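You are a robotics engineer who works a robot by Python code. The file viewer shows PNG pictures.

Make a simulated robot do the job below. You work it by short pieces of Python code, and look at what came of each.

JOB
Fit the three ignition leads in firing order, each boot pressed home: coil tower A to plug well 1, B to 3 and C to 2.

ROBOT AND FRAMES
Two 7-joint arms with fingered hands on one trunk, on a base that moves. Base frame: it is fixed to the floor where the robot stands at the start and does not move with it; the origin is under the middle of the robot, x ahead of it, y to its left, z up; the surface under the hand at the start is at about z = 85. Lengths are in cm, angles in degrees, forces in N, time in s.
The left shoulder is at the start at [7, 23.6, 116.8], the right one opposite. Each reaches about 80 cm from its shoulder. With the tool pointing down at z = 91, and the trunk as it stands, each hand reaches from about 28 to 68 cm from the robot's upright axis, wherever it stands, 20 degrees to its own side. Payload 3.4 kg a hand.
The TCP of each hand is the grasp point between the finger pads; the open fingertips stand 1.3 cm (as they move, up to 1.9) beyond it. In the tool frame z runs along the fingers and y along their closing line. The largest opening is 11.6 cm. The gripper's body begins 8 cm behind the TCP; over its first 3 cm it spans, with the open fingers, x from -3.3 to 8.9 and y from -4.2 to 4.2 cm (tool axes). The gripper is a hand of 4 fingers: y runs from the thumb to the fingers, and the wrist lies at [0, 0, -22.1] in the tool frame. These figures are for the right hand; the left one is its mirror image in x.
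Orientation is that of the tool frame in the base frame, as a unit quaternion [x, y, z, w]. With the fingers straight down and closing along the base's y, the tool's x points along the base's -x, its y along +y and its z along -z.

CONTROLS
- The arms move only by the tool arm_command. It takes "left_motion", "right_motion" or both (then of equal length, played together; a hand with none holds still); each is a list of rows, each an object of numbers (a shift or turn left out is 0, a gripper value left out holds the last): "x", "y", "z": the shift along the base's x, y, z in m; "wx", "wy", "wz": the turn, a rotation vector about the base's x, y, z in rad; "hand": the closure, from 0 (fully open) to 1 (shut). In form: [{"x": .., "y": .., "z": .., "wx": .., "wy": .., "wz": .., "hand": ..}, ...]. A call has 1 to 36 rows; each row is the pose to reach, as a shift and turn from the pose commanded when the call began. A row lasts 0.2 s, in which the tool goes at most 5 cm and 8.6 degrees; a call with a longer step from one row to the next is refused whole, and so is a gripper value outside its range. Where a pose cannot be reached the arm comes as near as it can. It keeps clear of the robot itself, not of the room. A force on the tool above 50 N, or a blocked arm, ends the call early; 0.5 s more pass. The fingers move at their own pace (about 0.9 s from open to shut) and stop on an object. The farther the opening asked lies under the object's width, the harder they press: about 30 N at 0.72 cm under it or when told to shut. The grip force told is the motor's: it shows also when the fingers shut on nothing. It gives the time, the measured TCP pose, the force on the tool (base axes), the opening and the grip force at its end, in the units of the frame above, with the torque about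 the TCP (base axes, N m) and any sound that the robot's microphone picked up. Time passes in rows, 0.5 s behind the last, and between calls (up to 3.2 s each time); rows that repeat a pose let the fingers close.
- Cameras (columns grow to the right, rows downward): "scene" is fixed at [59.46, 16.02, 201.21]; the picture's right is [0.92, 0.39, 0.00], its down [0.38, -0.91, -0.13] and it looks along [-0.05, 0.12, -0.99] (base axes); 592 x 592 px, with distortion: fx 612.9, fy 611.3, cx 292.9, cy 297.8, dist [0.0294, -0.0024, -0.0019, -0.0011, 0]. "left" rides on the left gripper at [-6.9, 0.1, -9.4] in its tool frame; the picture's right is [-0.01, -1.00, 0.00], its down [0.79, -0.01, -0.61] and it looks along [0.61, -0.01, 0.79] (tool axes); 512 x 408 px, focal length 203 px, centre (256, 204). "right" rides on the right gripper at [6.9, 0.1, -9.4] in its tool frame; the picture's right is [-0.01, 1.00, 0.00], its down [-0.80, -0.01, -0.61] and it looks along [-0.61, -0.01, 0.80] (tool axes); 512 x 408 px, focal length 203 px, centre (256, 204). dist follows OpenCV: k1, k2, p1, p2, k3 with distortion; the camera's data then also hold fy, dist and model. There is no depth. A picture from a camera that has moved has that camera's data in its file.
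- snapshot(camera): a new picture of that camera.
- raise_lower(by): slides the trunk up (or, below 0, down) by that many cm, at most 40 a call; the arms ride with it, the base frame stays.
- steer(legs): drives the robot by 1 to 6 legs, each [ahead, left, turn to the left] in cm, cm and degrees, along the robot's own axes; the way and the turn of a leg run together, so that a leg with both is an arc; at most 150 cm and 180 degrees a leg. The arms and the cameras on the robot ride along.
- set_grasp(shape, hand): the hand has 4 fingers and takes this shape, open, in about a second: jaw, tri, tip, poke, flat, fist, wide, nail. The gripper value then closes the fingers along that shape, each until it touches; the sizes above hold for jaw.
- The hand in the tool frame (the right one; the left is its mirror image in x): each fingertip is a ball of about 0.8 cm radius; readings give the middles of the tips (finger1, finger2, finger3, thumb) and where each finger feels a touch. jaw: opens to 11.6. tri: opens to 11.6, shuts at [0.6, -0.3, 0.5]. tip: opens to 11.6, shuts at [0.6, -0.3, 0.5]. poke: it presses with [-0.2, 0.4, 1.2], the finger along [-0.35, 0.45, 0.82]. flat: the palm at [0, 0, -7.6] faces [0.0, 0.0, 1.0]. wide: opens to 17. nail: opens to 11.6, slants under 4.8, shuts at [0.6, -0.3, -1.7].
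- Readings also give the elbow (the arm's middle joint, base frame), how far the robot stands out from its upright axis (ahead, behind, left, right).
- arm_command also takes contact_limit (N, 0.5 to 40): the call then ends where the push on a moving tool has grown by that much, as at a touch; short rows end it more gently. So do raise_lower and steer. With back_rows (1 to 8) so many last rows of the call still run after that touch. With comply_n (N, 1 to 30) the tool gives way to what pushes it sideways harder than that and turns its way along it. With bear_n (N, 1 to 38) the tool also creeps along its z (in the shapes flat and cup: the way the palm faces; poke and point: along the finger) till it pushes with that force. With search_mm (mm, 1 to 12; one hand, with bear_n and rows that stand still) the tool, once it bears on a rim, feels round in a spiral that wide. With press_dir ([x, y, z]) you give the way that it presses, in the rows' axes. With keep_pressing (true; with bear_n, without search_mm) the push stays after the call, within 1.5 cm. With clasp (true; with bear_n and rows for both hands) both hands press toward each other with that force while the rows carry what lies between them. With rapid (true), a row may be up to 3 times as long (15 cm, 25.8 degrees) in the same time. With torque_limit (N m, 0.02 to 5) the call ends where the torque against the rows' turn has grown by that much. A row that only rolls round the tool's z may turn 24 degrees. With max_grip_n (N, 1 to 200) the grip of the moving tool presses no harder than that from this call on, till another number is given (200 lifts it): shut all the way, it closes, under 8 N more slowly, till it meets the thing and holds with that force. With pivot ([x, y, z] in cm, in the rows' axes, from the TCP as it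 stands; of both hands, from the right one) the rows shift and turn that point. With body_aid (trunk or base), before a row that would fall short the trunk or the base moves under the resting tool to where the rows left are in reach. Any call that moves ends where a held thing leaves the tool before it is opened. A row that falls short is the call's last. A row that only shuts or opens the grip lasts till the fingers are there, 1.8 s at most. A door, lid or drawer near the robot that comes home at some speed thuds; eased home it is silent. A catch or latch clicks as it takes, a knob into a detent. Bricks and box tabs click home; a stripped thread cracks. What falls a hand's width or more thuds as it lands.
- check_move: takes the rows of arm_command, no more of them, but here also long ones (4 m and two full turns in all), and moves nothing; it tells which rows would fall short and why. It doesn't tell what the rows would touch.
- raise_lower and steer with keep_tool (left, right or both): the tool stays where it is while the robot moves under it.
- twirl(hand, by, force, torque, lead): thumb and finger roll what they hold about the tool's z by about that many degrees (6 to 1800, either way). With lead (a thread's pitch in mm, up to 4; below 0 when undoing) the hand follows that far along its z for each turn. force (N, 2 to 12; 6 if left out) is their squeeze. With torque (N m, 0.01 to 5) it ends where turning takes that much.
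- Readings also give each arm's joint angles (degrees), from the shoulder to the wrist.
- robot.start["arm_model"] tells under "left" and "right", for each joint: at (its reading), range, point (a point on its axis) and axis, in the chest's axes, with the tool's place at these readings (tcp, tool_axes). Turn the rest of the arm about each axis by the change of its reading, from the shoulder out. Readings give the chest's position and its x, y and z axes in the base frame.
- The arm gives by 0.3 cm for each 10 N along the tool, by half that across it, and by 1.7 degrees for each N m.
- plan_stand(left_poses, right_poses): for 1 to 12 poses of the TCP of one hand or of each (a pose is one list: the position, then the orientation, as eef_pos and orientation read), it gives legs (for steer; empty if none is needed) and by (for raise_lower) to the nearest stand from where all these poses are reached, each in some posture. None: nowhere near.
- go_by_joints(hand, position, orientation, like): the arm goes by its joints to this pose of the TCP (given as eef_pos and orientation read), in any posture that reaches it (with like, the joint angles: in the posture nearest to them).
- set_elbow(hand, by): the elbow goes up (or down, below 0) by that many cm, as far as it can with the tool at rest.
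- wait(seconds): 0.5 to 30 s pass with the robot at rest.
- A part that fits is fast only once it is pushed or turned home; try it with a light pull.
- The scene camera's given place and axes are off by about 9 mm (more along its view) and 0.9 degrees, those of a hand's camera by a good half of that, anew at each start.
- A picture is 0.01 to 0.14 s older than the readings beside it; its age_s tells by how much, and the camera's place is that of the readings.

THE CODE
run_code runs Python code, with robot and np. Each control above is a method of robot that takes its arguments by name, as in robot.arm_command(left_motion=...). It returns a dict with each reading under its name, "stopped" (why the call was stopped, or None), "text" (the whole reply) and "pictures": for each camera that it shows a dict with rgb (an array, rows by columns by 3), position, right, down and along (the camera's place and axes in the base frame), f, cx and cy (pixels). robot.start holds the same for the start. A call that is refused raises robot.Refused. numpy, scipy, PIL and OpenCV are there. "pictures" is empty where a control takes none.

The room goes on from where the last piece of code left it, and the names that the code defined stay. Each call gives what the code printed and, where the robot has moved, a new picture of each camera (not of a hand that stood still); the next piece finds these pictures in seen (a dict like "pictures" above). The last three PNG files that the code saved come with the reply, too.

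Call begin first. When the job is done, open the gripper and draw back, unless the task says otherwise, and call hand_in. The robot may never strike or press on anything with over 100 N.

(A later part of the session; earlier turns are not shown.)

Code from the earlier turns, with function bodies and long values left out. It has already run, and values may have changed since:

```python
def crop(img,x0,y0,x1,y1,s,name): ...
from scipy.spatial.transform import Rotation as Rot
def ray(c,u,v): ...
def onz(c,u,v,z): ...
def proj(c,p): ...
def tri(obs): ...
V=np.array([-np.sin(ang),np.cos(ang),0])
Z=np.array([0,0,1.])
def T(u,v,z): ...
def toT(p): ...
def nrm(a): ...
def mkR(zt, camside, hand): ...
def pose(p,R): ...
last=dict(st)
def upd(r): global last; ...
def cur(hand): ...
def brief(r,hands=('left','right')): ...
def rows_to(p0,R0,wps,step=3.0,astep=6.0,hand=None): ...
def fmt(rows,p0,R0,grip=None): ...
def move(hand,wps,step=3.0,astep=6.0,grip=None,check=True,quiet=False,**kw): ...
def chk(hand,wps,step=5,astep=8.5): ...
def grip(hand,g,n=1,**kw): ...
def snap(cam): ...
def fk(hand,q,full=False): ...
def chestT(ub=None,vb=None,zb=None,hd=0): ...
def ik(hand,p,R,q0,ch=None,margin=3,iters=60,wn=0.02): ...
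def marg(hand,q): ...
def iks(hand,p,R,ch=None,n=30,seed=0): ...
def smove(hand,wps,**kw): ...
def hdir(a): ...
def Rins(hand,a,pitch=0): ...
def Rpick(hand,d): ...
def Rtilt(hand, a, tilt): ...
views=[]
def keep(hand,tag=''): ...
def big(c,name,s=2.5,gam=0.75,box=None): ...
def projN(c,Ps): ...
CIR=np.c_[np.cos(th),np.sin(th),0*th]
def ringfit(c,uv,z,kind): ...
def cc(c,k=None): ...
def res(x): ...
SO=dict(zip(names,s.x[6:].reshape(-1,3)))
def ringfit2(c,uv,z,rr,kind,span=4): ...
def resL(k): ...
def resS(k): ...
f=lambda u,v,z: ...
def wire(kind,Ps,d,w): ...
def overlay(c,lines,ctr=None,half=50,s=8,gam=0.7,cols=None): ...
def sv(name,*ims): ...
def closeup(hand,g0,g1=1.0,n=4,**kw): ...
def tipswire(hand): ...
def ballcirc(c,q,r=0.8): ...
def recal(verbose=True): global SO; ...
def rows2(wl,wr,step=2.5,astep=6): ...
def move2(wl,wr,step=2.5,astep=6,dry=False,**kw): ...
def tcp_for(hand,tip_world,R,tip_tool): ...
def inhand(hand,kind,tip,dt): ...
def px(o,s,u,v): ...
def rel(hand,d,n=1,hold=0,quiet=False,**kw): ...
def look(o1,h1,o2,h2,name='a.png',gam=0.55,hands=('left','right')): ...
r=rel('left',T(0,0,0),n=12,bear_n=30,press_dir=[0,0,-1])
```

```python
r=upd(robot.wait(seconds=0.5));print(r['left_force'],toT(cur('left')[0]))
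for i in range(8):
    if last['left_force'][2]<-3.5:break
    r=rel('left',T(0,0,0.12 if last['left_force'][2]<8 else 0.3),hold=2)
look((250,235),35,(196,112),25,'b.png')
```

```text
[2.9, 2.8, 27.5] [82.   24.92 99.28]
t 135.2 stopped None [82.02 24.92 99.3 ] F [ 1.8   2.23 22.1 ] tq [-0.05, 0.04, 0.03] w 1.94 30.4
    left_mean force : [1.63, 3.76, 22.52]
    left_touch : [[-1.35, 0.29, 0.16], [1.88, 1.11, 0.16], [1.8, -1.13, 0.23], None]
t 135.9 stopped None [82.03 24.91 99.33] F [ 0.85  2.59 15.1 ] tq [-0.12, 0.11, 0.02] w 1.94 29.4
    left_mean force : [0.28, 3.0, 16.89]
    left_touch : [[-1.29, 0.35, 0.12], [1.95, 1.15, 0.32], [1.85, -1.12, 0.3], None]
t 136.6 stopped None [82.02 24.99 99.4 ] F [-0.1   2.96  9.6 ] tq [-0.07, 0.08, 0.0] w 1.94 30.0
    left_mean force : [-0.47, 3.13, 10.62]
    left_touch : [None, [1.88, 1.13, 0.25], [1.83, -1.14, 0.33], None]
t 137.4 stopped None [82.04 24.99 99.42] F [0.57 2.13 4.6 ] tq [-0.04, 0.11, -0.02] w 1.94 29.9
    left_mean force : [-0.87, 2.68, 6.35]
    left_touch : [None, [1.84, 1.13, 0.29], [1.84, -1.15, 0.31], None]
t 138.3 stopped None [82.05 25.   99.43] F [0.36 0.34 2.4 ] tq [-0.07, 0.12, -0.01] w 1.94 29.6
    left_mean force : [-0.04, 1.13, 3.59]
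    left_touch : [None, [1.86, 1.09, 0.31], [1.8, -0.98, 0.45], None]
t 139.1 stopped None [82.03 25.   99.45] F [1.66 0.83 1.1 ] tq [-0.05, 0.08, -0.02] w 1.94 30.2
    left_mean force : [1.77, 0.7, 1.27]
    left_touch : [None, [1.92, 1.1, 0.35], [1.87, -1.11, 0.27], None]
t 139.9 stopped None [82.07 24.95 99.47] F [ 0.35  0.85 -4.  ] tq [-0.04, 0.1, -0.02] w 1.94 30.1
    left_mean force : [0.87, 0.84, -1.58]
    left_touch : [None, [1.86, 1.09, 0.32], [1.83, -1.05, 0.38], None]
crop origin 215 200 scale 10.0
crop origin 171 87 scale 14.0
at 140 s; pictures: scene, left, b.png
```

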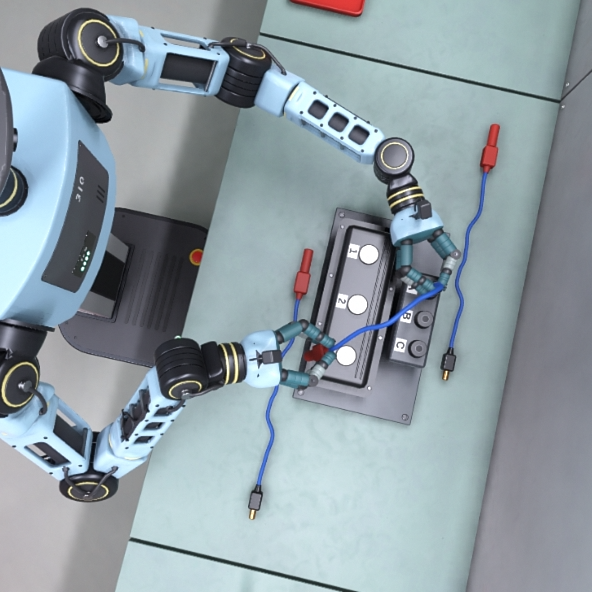

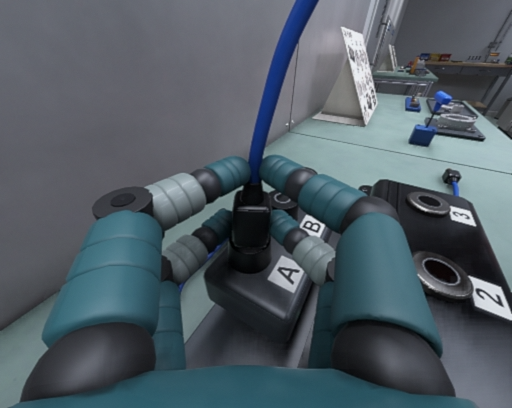

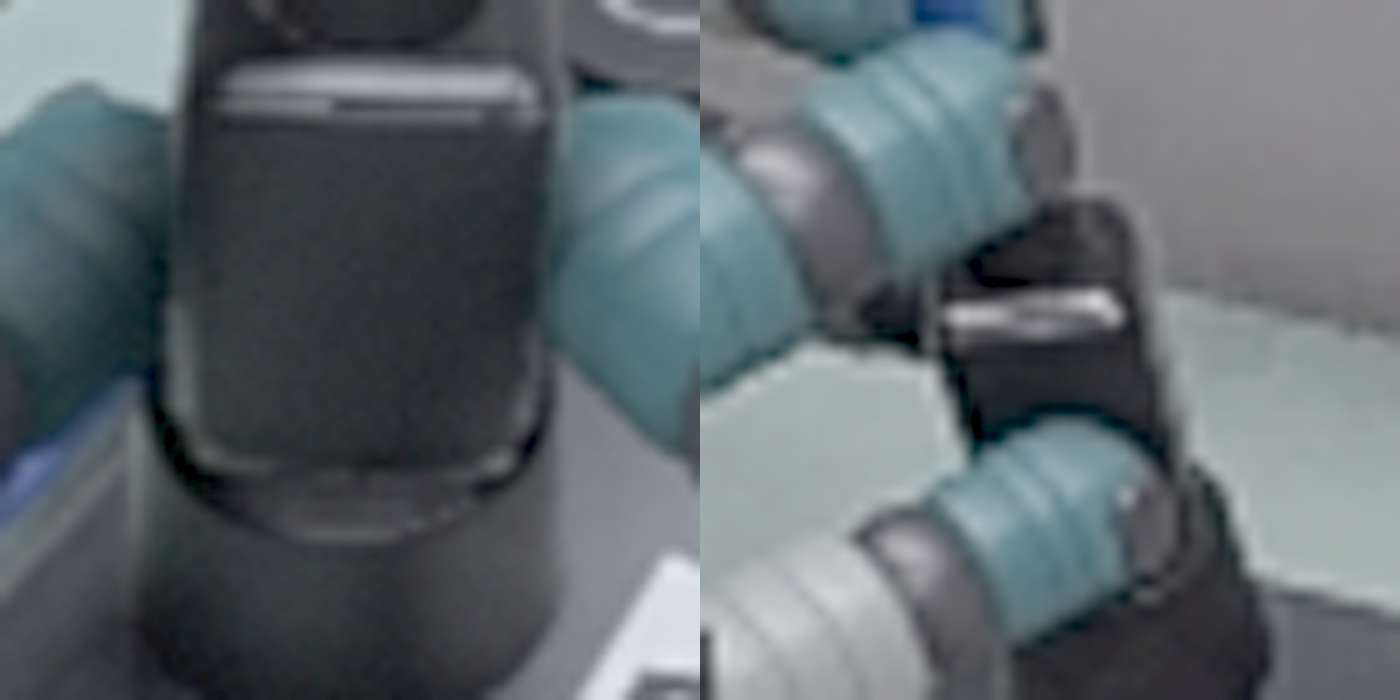

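```python
r=rel('left',T(0,0,-0.3),hold=1)
r=upd(robot.arm_command(left_motion=[dict(hand=0.8),dict(hand=0.72),dict(hand=0.66),dict(hand=0.66)]));print(r['left_width'],r['left_force'],r.get('heard'))
p,R=cur('left');zt=R.apply([0,0,1])
r=move('left',[(p-5*zt+0.3*Z,None)],step=1.0,contact_limit=5)
a=keep('left');big(views[a],'a.png',6,0.6,(190,130,310,260))
```

```text
t 140.3 stopped None [82.07 24.95 99.46] F [ 1.29  1.   -1.  ] tq [-0.06, 0.09, -0.02] w 1.94 29.7
    left_touch : [None, [1.91, 1.16, 0.33], [1.84, -1.09, 0.39], None]
3.85 [0.5, -0.3, 0.6] None
t 144.5 stopped: None
  left T [79.51 29.37 99.69] F [0.7, 0.2, -0.2] tq [-0.03, -0.01, 0.0] w 3.85 g 0.1 q [38.5, 32.7, -35.8, 76.0, 128.8, -40.0, 7.9]
   right_touch : [[1.58, 0.2, 0.18], [-1.88, 1.28, 0.37], [-1.85, -1.31, 0.38], [1.53, -0.58, 0.33]]
   left joints allow a turn about the tool's z of : [180.0, -180.0]
  err [-0.07  0.07  0.13] 0.11
at 144 s; pictures: scene, left, a.png
```

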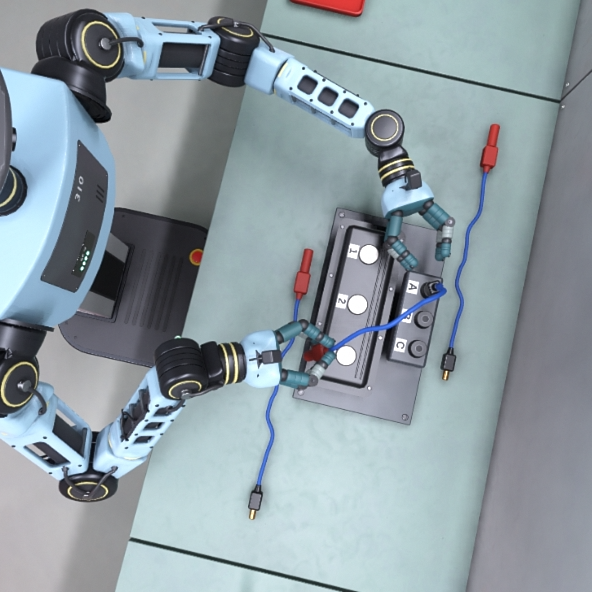

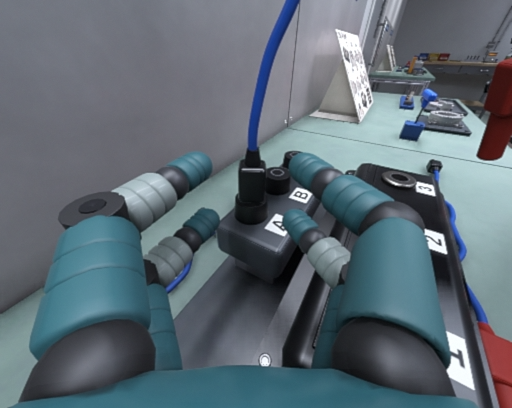

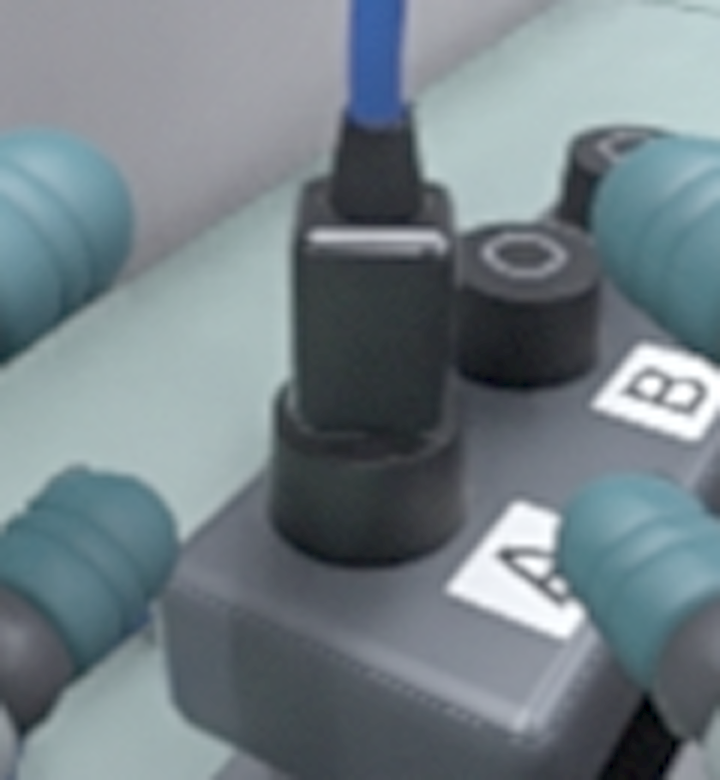

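```python
r=smove('left',[(T(75,38,103),None),(T(66,44,101),Rtilt('left',-72,82))],step=2.5)
r=grip('left',0.0,2)
tipR=np.array([-8.1,0.12,0.48]);dR=nrm([-1,0.028,0])
def Rfix(hand,a,dt,pitch=0):
    R=Rins(hand,a,pitch);d=R.apply(nrm(dt));ax=np.cross(d,-Z);s_=np.linalg.norm(ax)
    return R if s_<1e-9 else Rot.from_rotvec(ax/s_*np.arcsin(s_))*R
R1=Rfix('right',25,dR)
p1=tcp_for('right',SO['w1']+1.5*Z,R1,tipR)
r=smove('right',[(T(68,20,107),Rtilt('right',25,85)),(p1+2*Z,R1),(p1,R1)],step=1.5,astep=4)
j1=keep('right');j2=keep('left')
W=inhand('right','red',tipR,dR)+[SO['w1']+0.95*np.vstack([CIR,CIR[:1]]),SO['w1']+1.68*np.vstack([CIR,CIR[:1]])]
sv('a.png',overlay(views[j1],W,half=70,s=5),overlay(views[j2],W,half=58,s=700/116))
```

```text
t 147.3 stopped: None
  left T [ 66.02  43.85 100.88] F [0.0, 0.6, -0.3] tq [-0.02, 0.03, 0.0] w 3.84 g 0.0 q [17.1, 63.1, -18.8, 92.5, 144.9, -62.1, 5.5]
   right_touch : [[1.55, 0.23, 0.21], [-1.85, 1.28, 0.27], [-1.85, -1.32, 0.41], [1.44, -0.6, 0.31]]
   left joints allow a turn about the tool's z of : [190.0, -170.0]
  err [ 0.05 -0.14 -0.12] 0.24
t 152.0 stopped: None
  right T [ 70.33  28.51 103.84] F [0.2, 0.8, 0.3] tq [0.0, 0.01, -0.02] w 1.98 g 30.0 q [18.4, 2.3, -46.3, 109.9, -30.3, -40.2, 130.9]
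   right_touch : [[1.59, 0.23, 0.17], [-1.85, 1.36, 0.45], [-1.81, -1.29, 0.37], [1.49, -0.57, 0.26]]
   right joints allow a turn about the tool's z of : [30.0, -360.0]
  err [ 0.03  0.05 -0.13] 0.3
crop origin 186 182 scale 5
crop origin 196 68 scale 6.0344827586206895
at 152 s; pictures: scene, right, left, a.png
```

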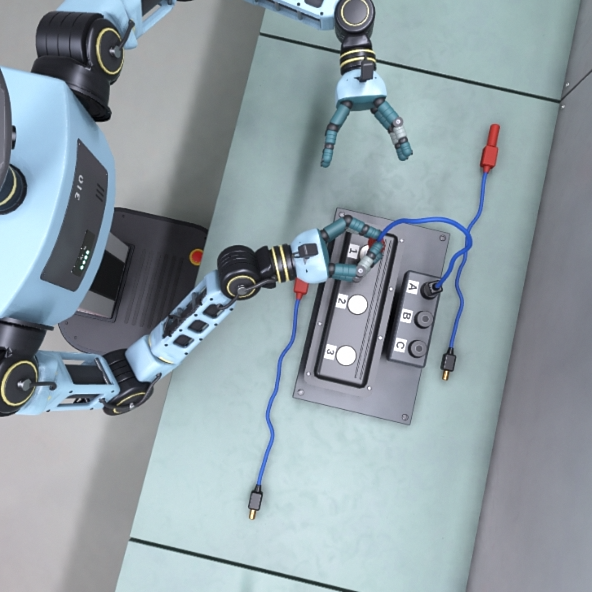

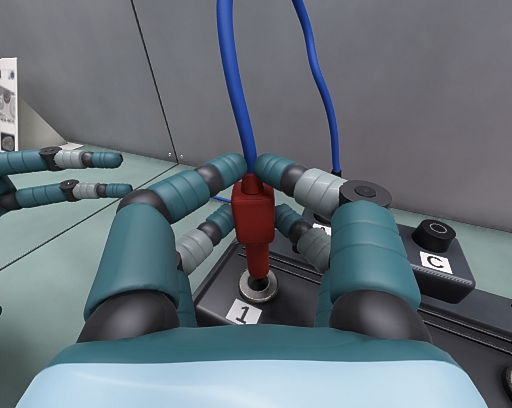

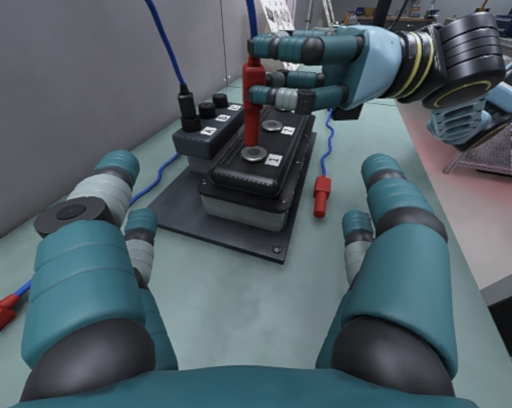

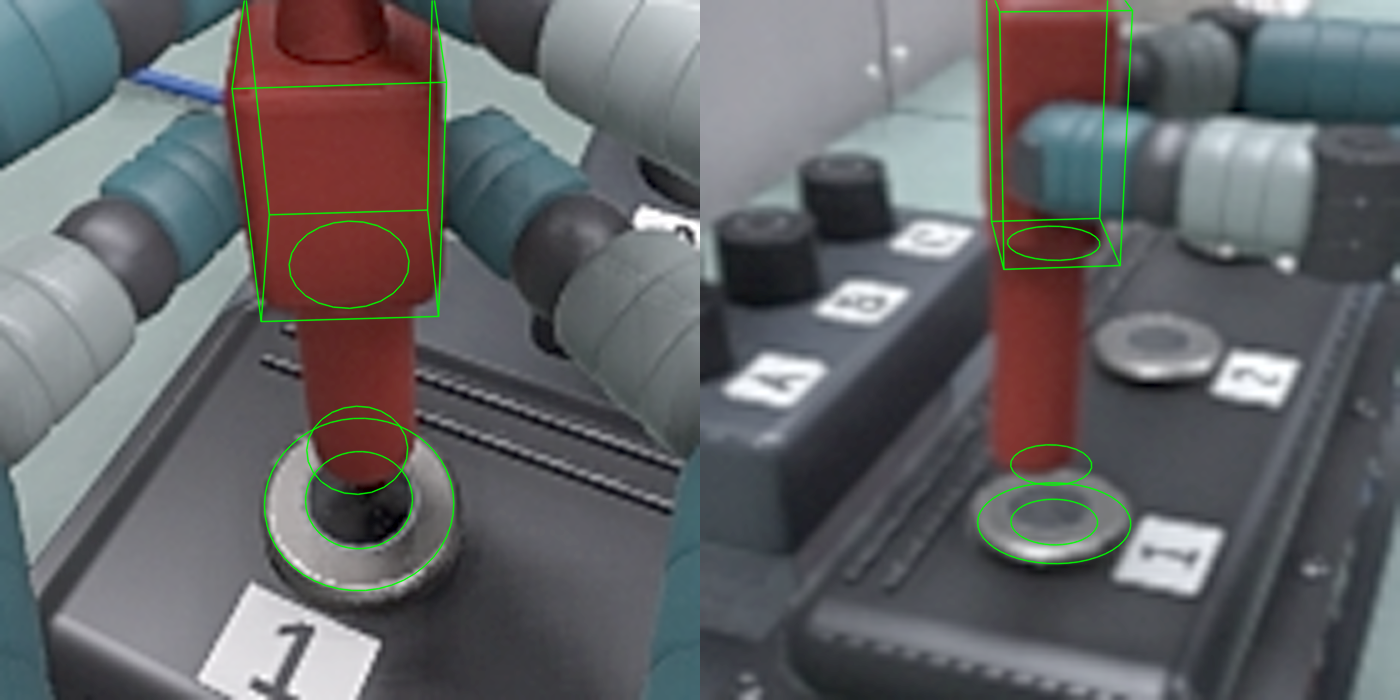

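```python
def align(hand,v1,o1,s1,t1,h1,v2,o2,s2,t2,h2):
    tp,e1=tri([(cc(views[v1]),*px(o1,s1,*t1)),(cc(views[v2]),*px(o2,s2,t2[0]-700,t2[1]))])
    ho,e2=tri([(cc(views[v1]),*px(o1,s1,*h1)),(cc(views[v2]),*px(o2,s2,h2[0]-700,h2[1]))])
    p,R=cur(hand);print('tip',toT(tp),'hole',toT(ho),e1,e2,'d',toT(ho-tp),'tip in tool',R.inv().apply(tp-p))
    return tp,ho
tp,ho=align('right',j1,(186,182),5,(360,444),(359,497),j2,(196,68),700/116,(1036,457),(1049,512))
print('elbow',toT(np.array(last['right_elbow'])))
r=upd(robot.set_elbow(hand='right',by=7));brief(r,('right',));print('elbow',toT(np.array(last['right_elbow'])))
```

```text
tip [70.98 28.78 95.77] hole [70.73 28.73 94.51] [0.13, 0.13] [0.09, 0.09] d [-0.25 -0.05 -1.26] tip in tool [-8.07  0.22  0.68]
elbow [32.92 -2.62 91.04]
t 153.3 stopped: None
  right T [ 70.3   28.53 103.84] F [-0.5, 0.0, 0.0] tq [0.01, 0.01, -0.04] w 1.97 g 29.7 q [44.1, 18.3, -69.6, 110.0, -30.0, -54.6, 162.9]
   right_touch : [[1.6, 0.17, 0.16], [-1.89, 1.3, 0.43], [-1.75, -1.33, 0.42], [1.55, -0.61, 0.31]]
elbow [42.09 -9.32 97.67]
at 153 s; pictures: scene
```

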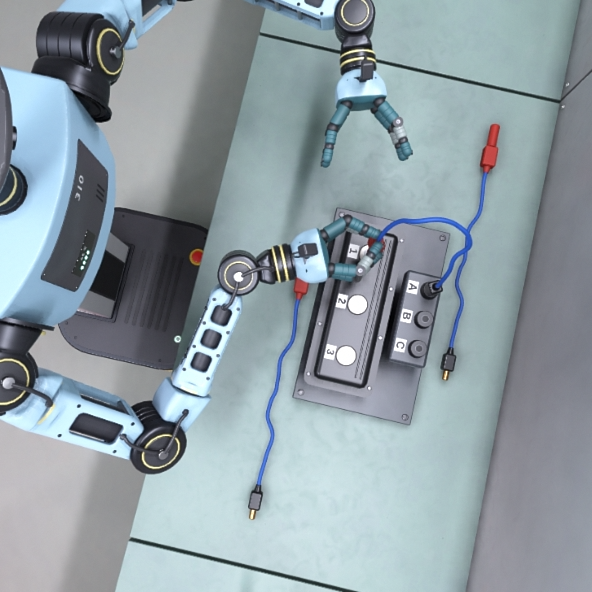

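```python
print(chk('right',[(cur('right')[0]-6.5*Z,None)],step=1))
r=rel('right',(ho-tp)+0.45*Z,n=3)
print('elbow',toT(np.array(last['right_elbow'])),last['right_joint angles'])
j1,j2=look((258,270),30,(253,148),20,hands=('right','left'),gam=0.6)
```

```text
every row is in reach
right fingertips at the last pose, as now bent (base frame): [[65.0, 39.4, 99.3], [65.8, 38.9, 95.5], [63.9, 41.7, 95.6], [64.2, 41.0, 99.3]]
t 154.5 stopped None [ 70.1   28.6  103.09] F [ 0.05 -0.31 -1.1 ] tq [0.0, -0.03, -0.05] w 1.97 30.0
    right_touch : [[1.62, 0.26, 0.2], [-1.96, 1.34, 0.44], [-1.77, -1.3, 0.39], [1.5, -0.58, 0.31]]
elbow [40.16 -8.95 96.02] [38.5, 16.8, -65.9, 109.8, -32.4, -51.8, 159.4]
crop origin 228 240 scale 11.666666666666666
crop origin 233 128 scale 17.5
at 154 s; pictures: scene, right, a.png
```

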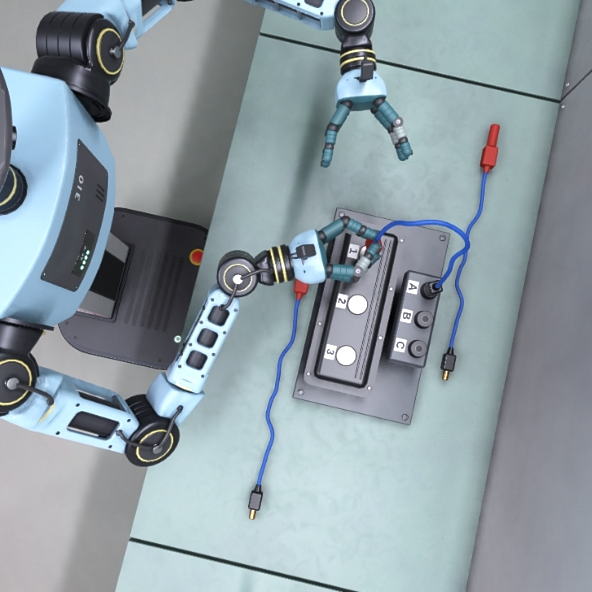

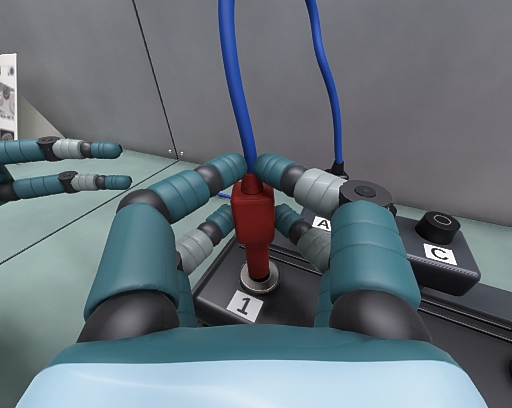

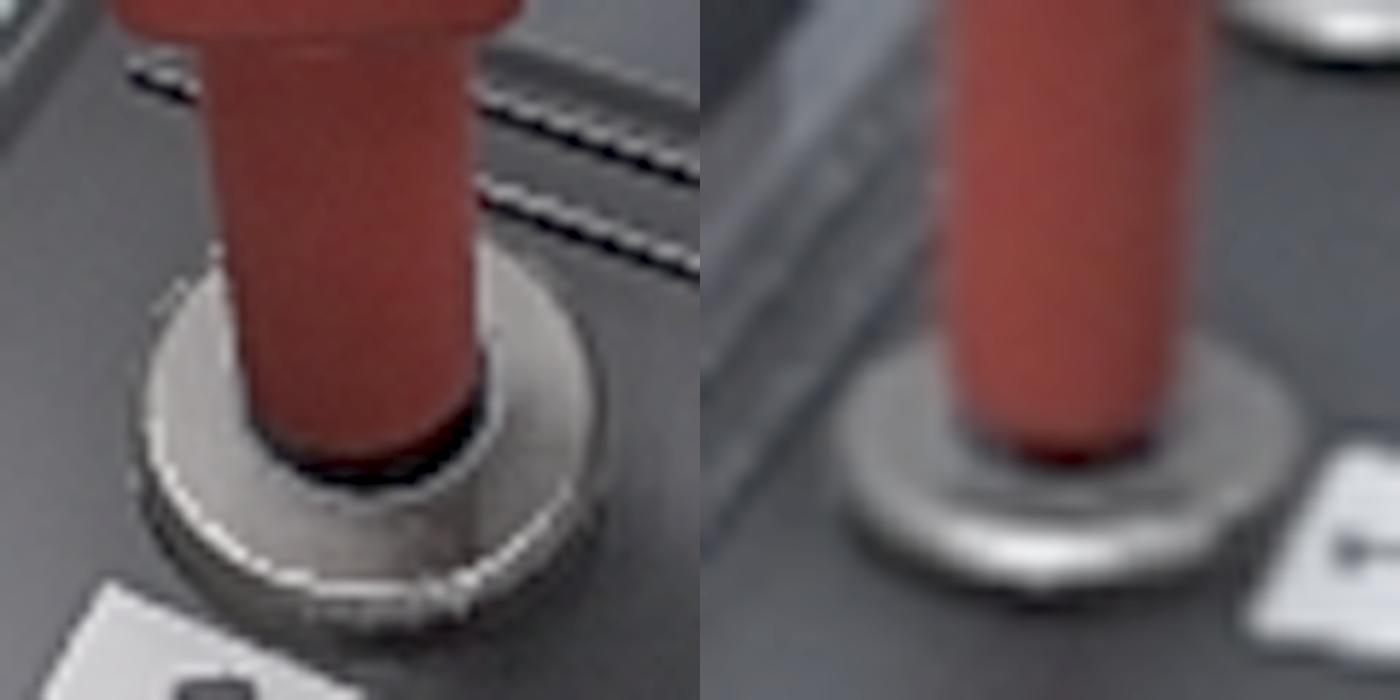

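```python
r=rel('right',0.09*hdir(-65)+0.03*hdir(-162))
r=rel('right',-2.0*Z,n=10,contact_limit=6)
print('elbow',toT(np.array(last['right_elbow'])),last['right_joint angles'])
j1,j2=look((258,255),40,(253,135),30,hands=('right','left'),gam=0.6)
```

```text
t 155.1 stopped None [ 70.12  28.36 103.05] F [-0.1  -0.59 -0.4 ] tq [0.03, 0.01, -0.03] w 1.97 29.6
    right_touch : [[1.64, 0.18, 0.24], [-2.01, 1.28, 0.41], [-1.83, -1.26, 0.38], [1.55, -0.59, 0.35]]
t 157.5 stopped None [ 70.08  28.49 101.27] F [-0.95 -0.24  2.6 ] tq [0.04, 0.02, -0.01] w 1.97 29.8
    right_touch : [[1.57, 0.18, 0.15], [-1.93, 1.21, 0.21], [-1.75, -1.4, 0.37], [1.49, -0.61, 0.29]]
elbow [35.81 -6.94 93.03] [26.1, 11.6, -56.5, 107.8, -36.7, -43.4, 150.5]
crop origin 218 215 scale 8.75
crop origin 223 105 scale 11.666666666666666
at 158 s; pictures: scene, right, a.png
```

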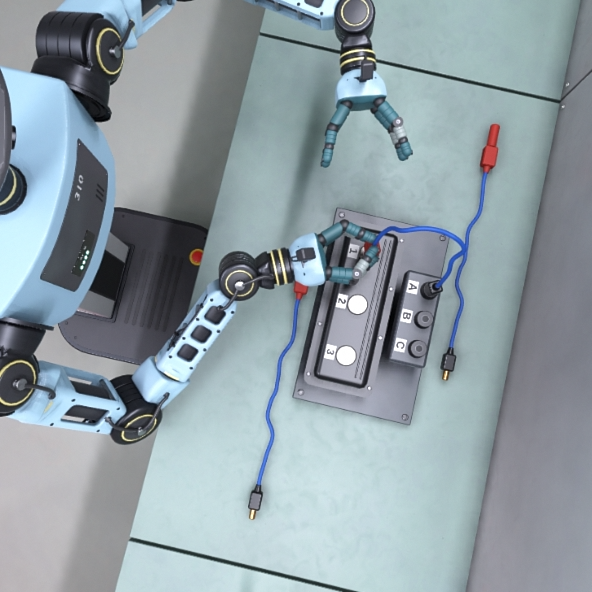

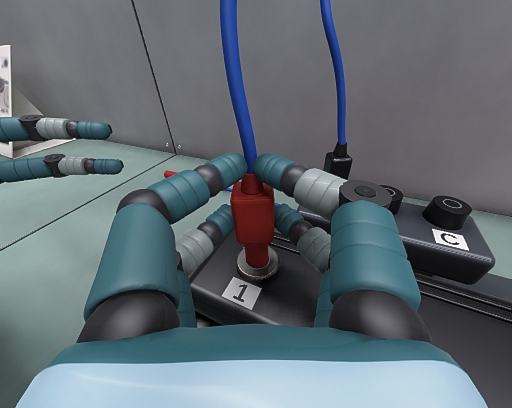

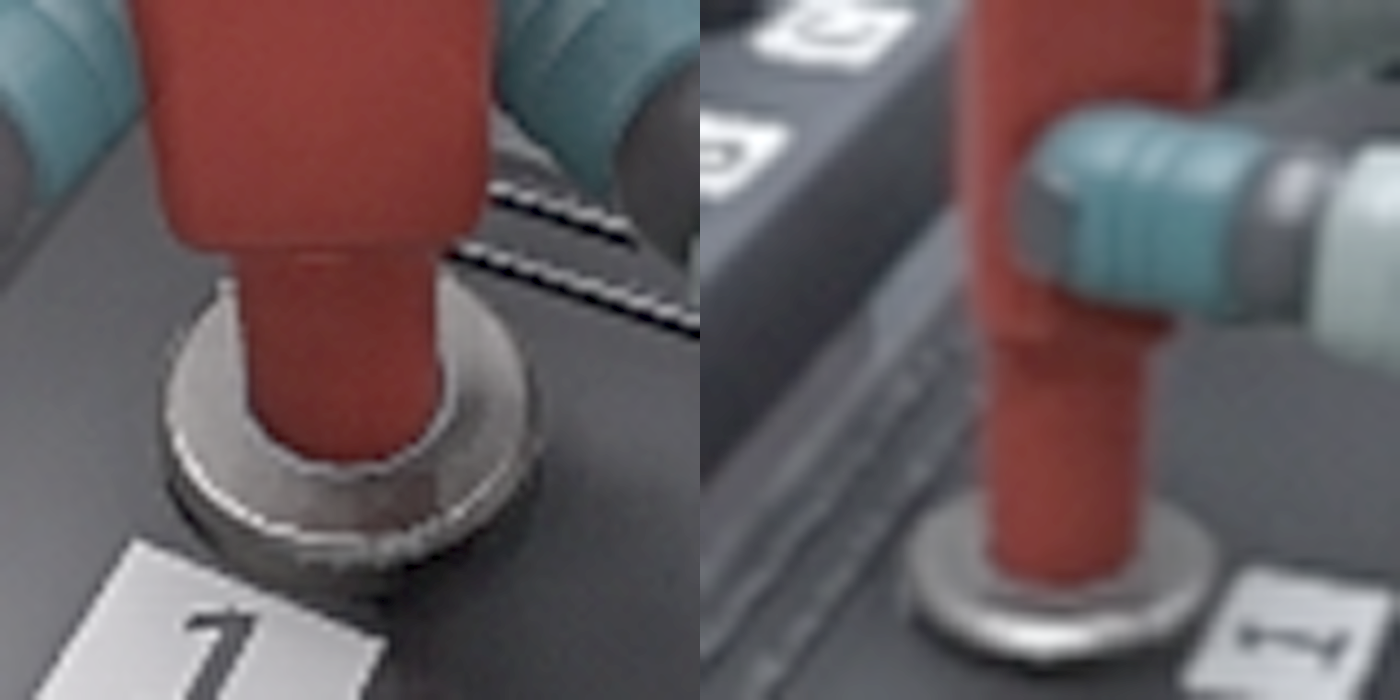

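```python
r=rel('right',-3.4*Z,n=14,contact_limit=10)
print('elbow',toT(np.array(last['right_elbow'])),last['right_joint angles'])
j1,j2=look((258,235),40,(253,135),30,hands=('right','left'),gam=0.6)
```

```text
t 159.0 stopped stopped in row 5 (right hand): the force on the tool changed by as much as was asked; the commanded pose now lies on the row's line, as far along as the tool got [ 70.14  28.48 100.93] F [-0.51  0.59  2.7 ] tq [0.03, 0.09, -0.02] w 1.97 29.8
    right_touch : [[1.61, 0.19, 0.21], [-1.95, 1.2, 0.32], [-1.78, -1.41, 0.41], [1.49, -0.61, 0.28]]
    stopped in row 5 (right hand) : the force on the tool changed by as much as was asked; the commanded pose now lies on the row's line, as far along as the tool got
elbow [35.59 -6.48 92.31] [24.8, 11.1, -55.6, 107.5, -37.6, -42.2, 150.3]
crop origin 218 195 scale 8.75
crop origin 223 105 scale 11.666666666666666
at 159 s; pictures: scene, right, a.png
```

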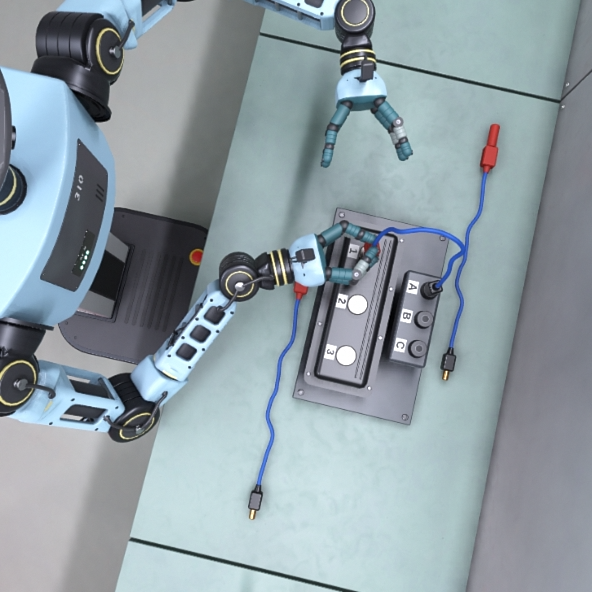

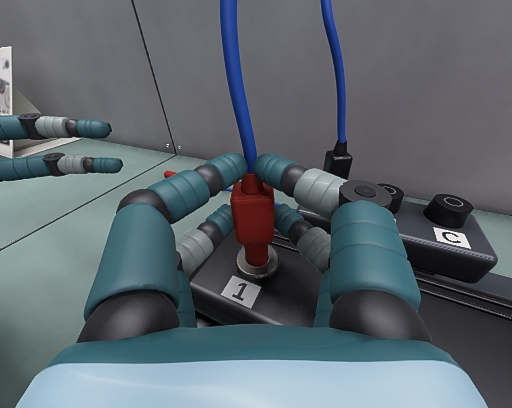

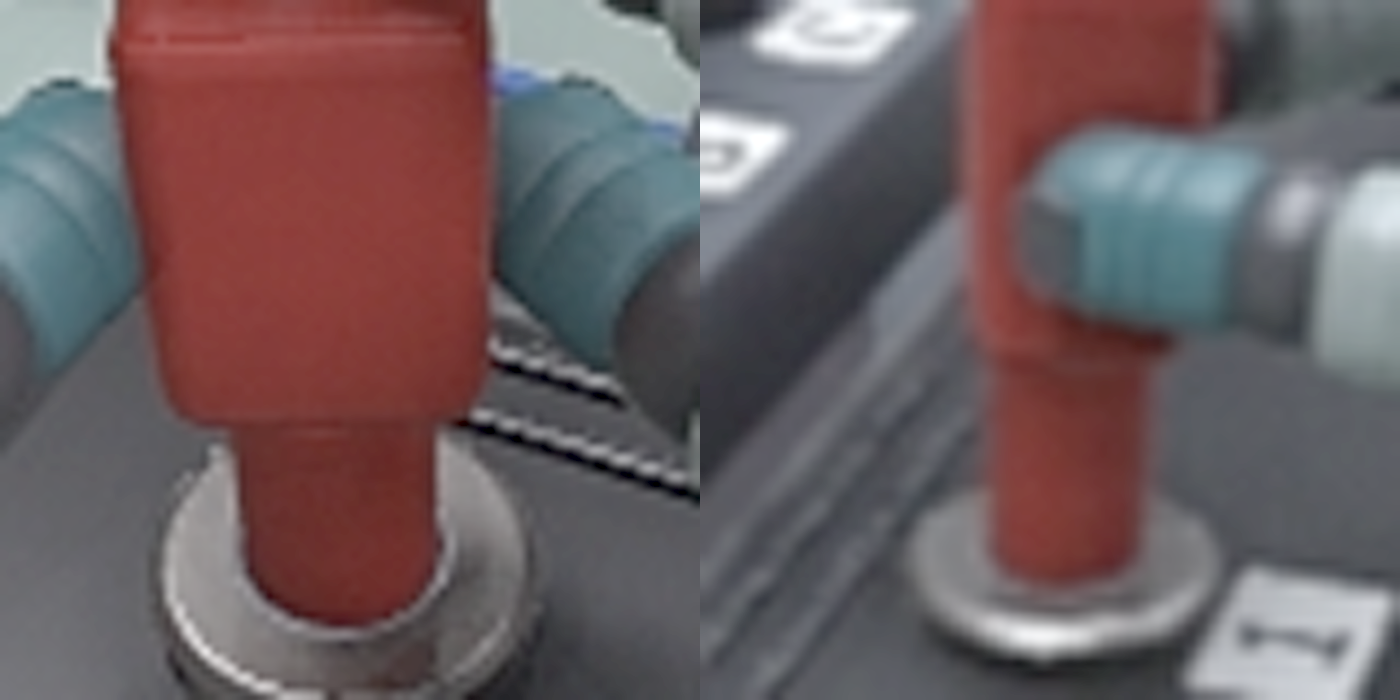

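```python
r=rel('right',T(0,0,0),n=10,bear_n=18,press_dir=[0,0,-1])
print('elbow',toT(np.array(last['right_elbow'])),last['right_joint angles'])
j1,j2=look((258,235),40,(253,135),30,hands=('right','left'),gam=0.6)
```

```text
t 161.2 stopped None [ 70.15  28.45 100.28] F [ 4.2  -0.92 16.5 ] tq [0.05, 0.0, -0.04] w 2.0 30.0
    right_mean force : [1.56, 0.17, 11.03]
    right_touch : [[1.54, 0.13, 0.16], [-1.9, 1.32, 0.42], [-1.74, -1.34, 0.39], [1.61, -0.55, 0.3]]
elbow [34.69 -6.48 92.07] [24.0, 10.6, -55.4, 106.4, -39.0, -41.0, 151.1]
crop origin 218 195 scale 8.75
crop origin 223 105 scale 11.666666666666666
at 161 s; pictures: scene, right, a.png
```

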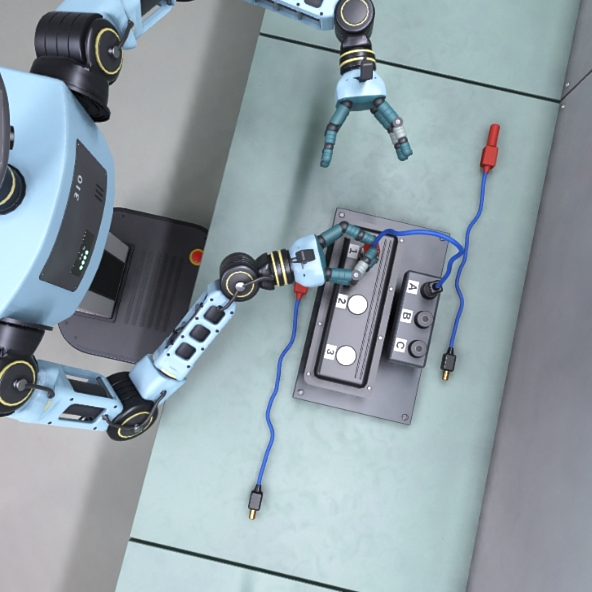

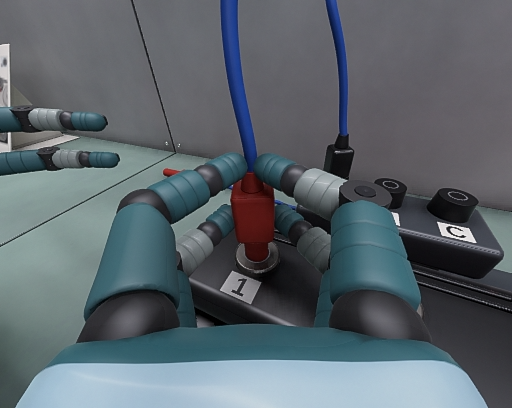

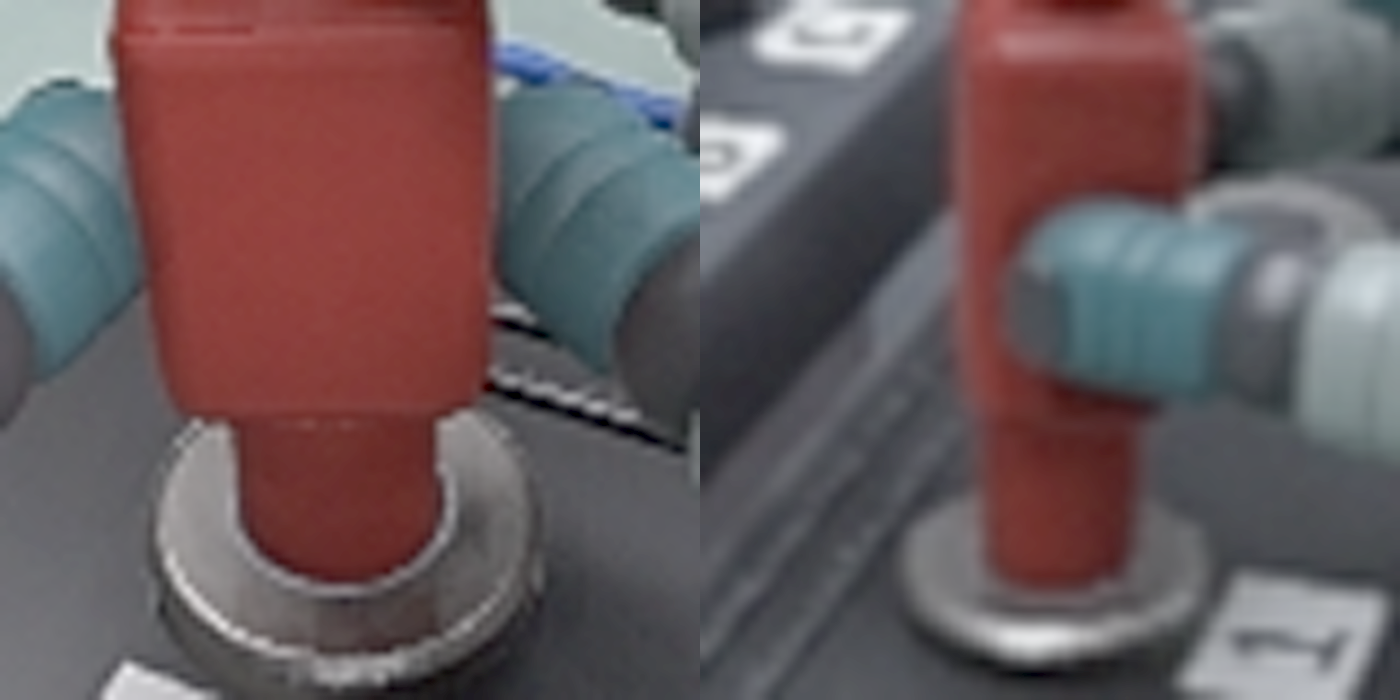

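```python
r=rel('right',T(0.08,0,0),n=2,hold=10,bear_n=28,press_dir=[0,0,-1])
print('elbow',toT(np.array(last['right_elbow'])),last['right_joint angles'])
j1,j2=look((258,235),40,(253,135),30,hands=('right','left'),gam=0.6)
```

```text
t 163.9 stopped None [ 70.25  28.48 100.04] F [ 3.05 -1.13 28.3 ] tq [0.08, 0.04, -0.05] w 1.97 30.4
    right_mean force : [3.01, 0.12, 25.56]
    right_touch : [[1.68, 0.18, 0.28], [-1.9, 1.19, 0.38], [-1.75, -1.36, 0.42], [1.56, -0.65, 0.34]]
elbow [34.65 -6.19 91.87] [23.4, 10.4, -55.0, 105.6, -40.2, -39.8, 151.9]
crop origin 218 195 scale 8.75
crop origin 223 105 scale 11.666666666666666
at 164 s; pictures: scene, right, a.png
```

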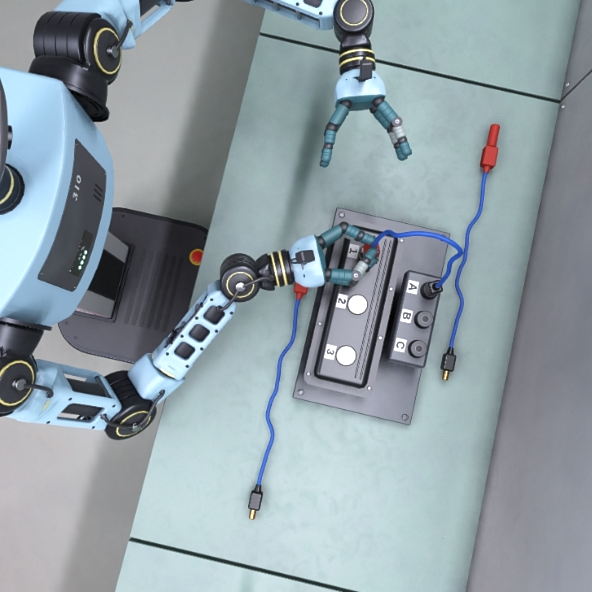

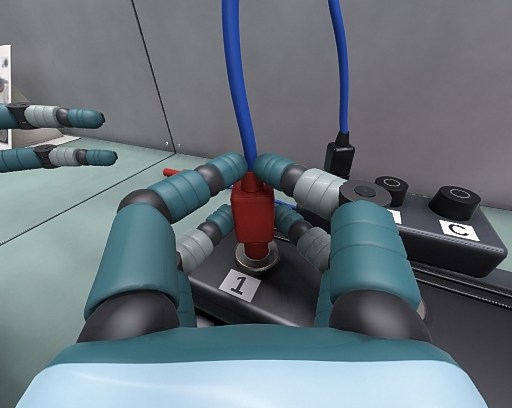

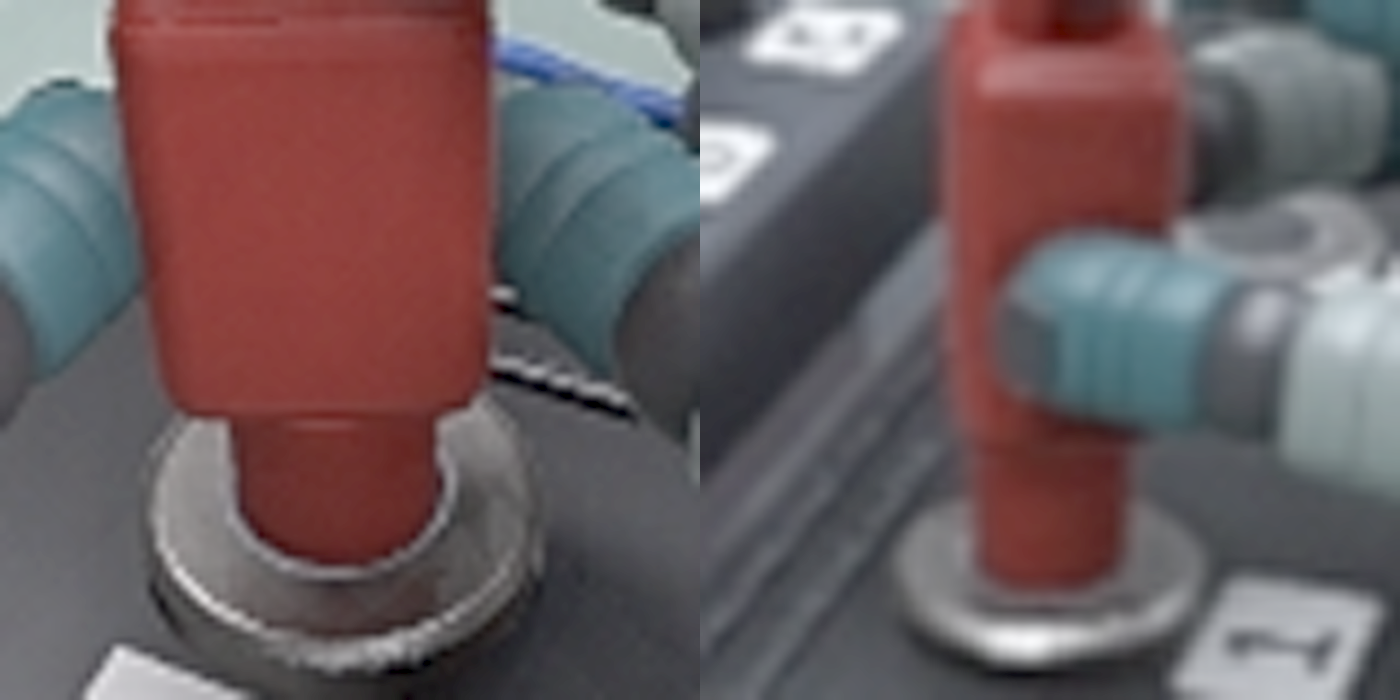

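```python
r=rel('right',T(0,0,1.1),n=3,hold=4)
print(np.degrees((cur('right')[1]*R1.inv()).as_rotvec()))
try:
    r=rel('right',T(0,0,0),n=14,bear_n=20,comply_n=1,press_dir=[0,0,-1])
except robot.Refused as e: print(e)
print(np.degrees((cur('right')[1]*R1.inv()).as_rotvec()))
j1,j2=look((258,235),40,(253,135),30,hands=('right','left'),gam=0.6)
```

```text
t 165.4 stopped None [ 70.26  28.41 100.1 ] F [0.22 1.28 2.2 ] tq [0.05, 0.04, -0.01] w 1.97 30.1
    right_mean force : [-0.58, 0.08, 4.26]
    right_touch : [[1.62, 0.21, 0.17], [-1.9, 1.17, 0.3], [-1.87, -1.33, 0.37], [1.63, -0.6, 0.23]]
[ 0.16  0.06 -0.06]
t 168.6 stopped None [70.17 28.44 99.88] F [ 0.37 -0.77 19.8 ] tq [0.06, 0.07, -0.02] w 1.97 30.0
    right_mean force : [0.57, -0.01, 17.49]
    right_touch : [[1.65, 0.2, 0.35], [-1.91, 1.18, 0.34], [-1.82, -1.38, 0.38], [1.62, -0.57, 0.23]]
[ 0.51 -0.51 -0.07]
crop origin 218 195 scale 8.75
crop origin 223 105 scale 11.666666666666666
at 169 s; pictures: scene, right, a.png
```

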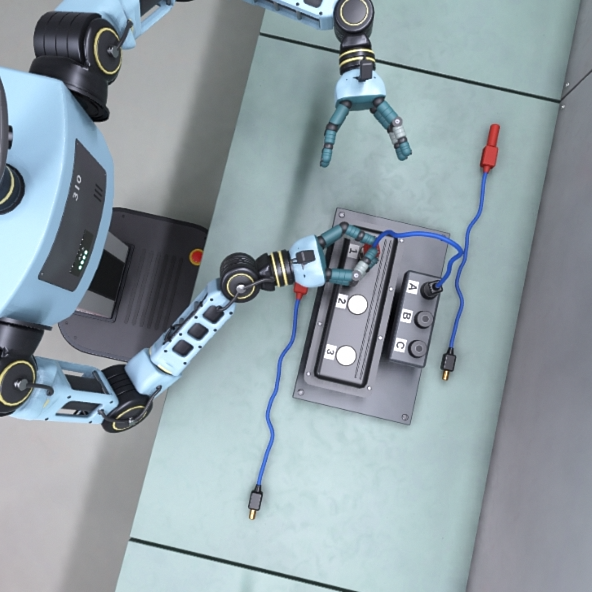

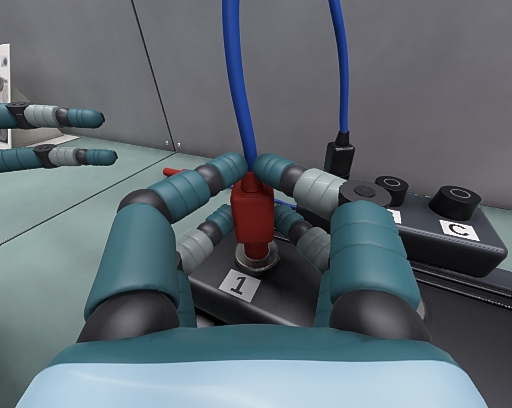

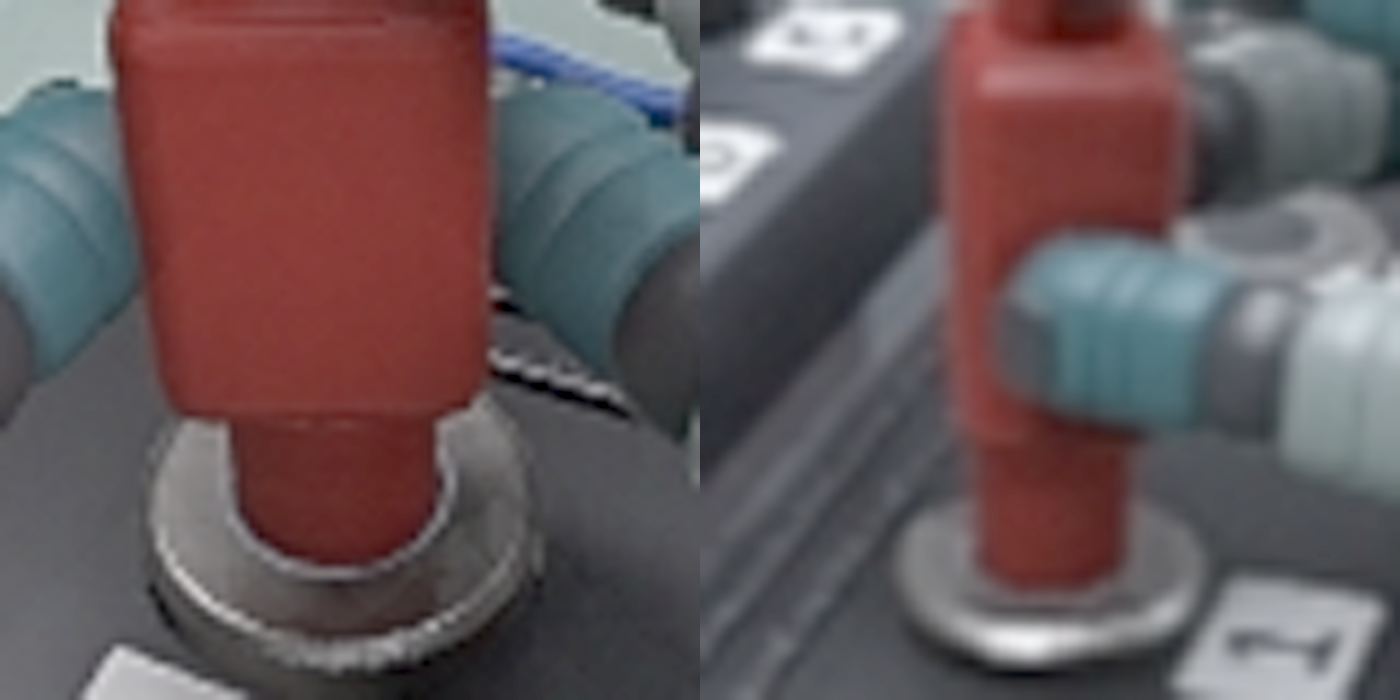

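```python
def wig(hand,ws,piv,hold=3,**kw):
    rows=[]
    for w in ws:
        w=np.radians(w);rows+=[dict(wx=float(w[0]),wy=float(w[1]),wz=float(w[2]))]
    rows+=[rows[-1]]*hold
    r=upd(robot.arm_command(**{hand+'_motion':rows},pivot=list(map(float,piv)),**kw))
    print('t',r['time'],'stopped',r['stopped'],toT(cur(hand)[0]),'F',toT(np.array(r[hand+'_force'])),'tq',toT(np.array(r[hand+'_ft_torque'])),'heard',r.get('heard'))
    return r
piv=0.6*hdir(25)-6.8*Z
r=wig('right',[0.5*V,1.0*V,1.5*V],piv,hold=6,bear_n=20,press_dir=[0,0,-1])
print(np.degrees(toT((cur('right')[1]*R1.inv()).as_rotvec())))
j1,j2=look((258,235),40,(253,135),30,hands=('right','left'),gam=0.6)
```

```text
t 170.8 stopped None [70.38 28.38 99.11] F [-0.57 -1.53 14.3 ] tq [ 0.07  0.02 -0.02] heard None
[0.37 0.95 0.28]
crop origin 218 195 scale 8.75
crop origin 223 105 scale 11.666666666666666
at 171 s; pictures: scene, right, a.png
```

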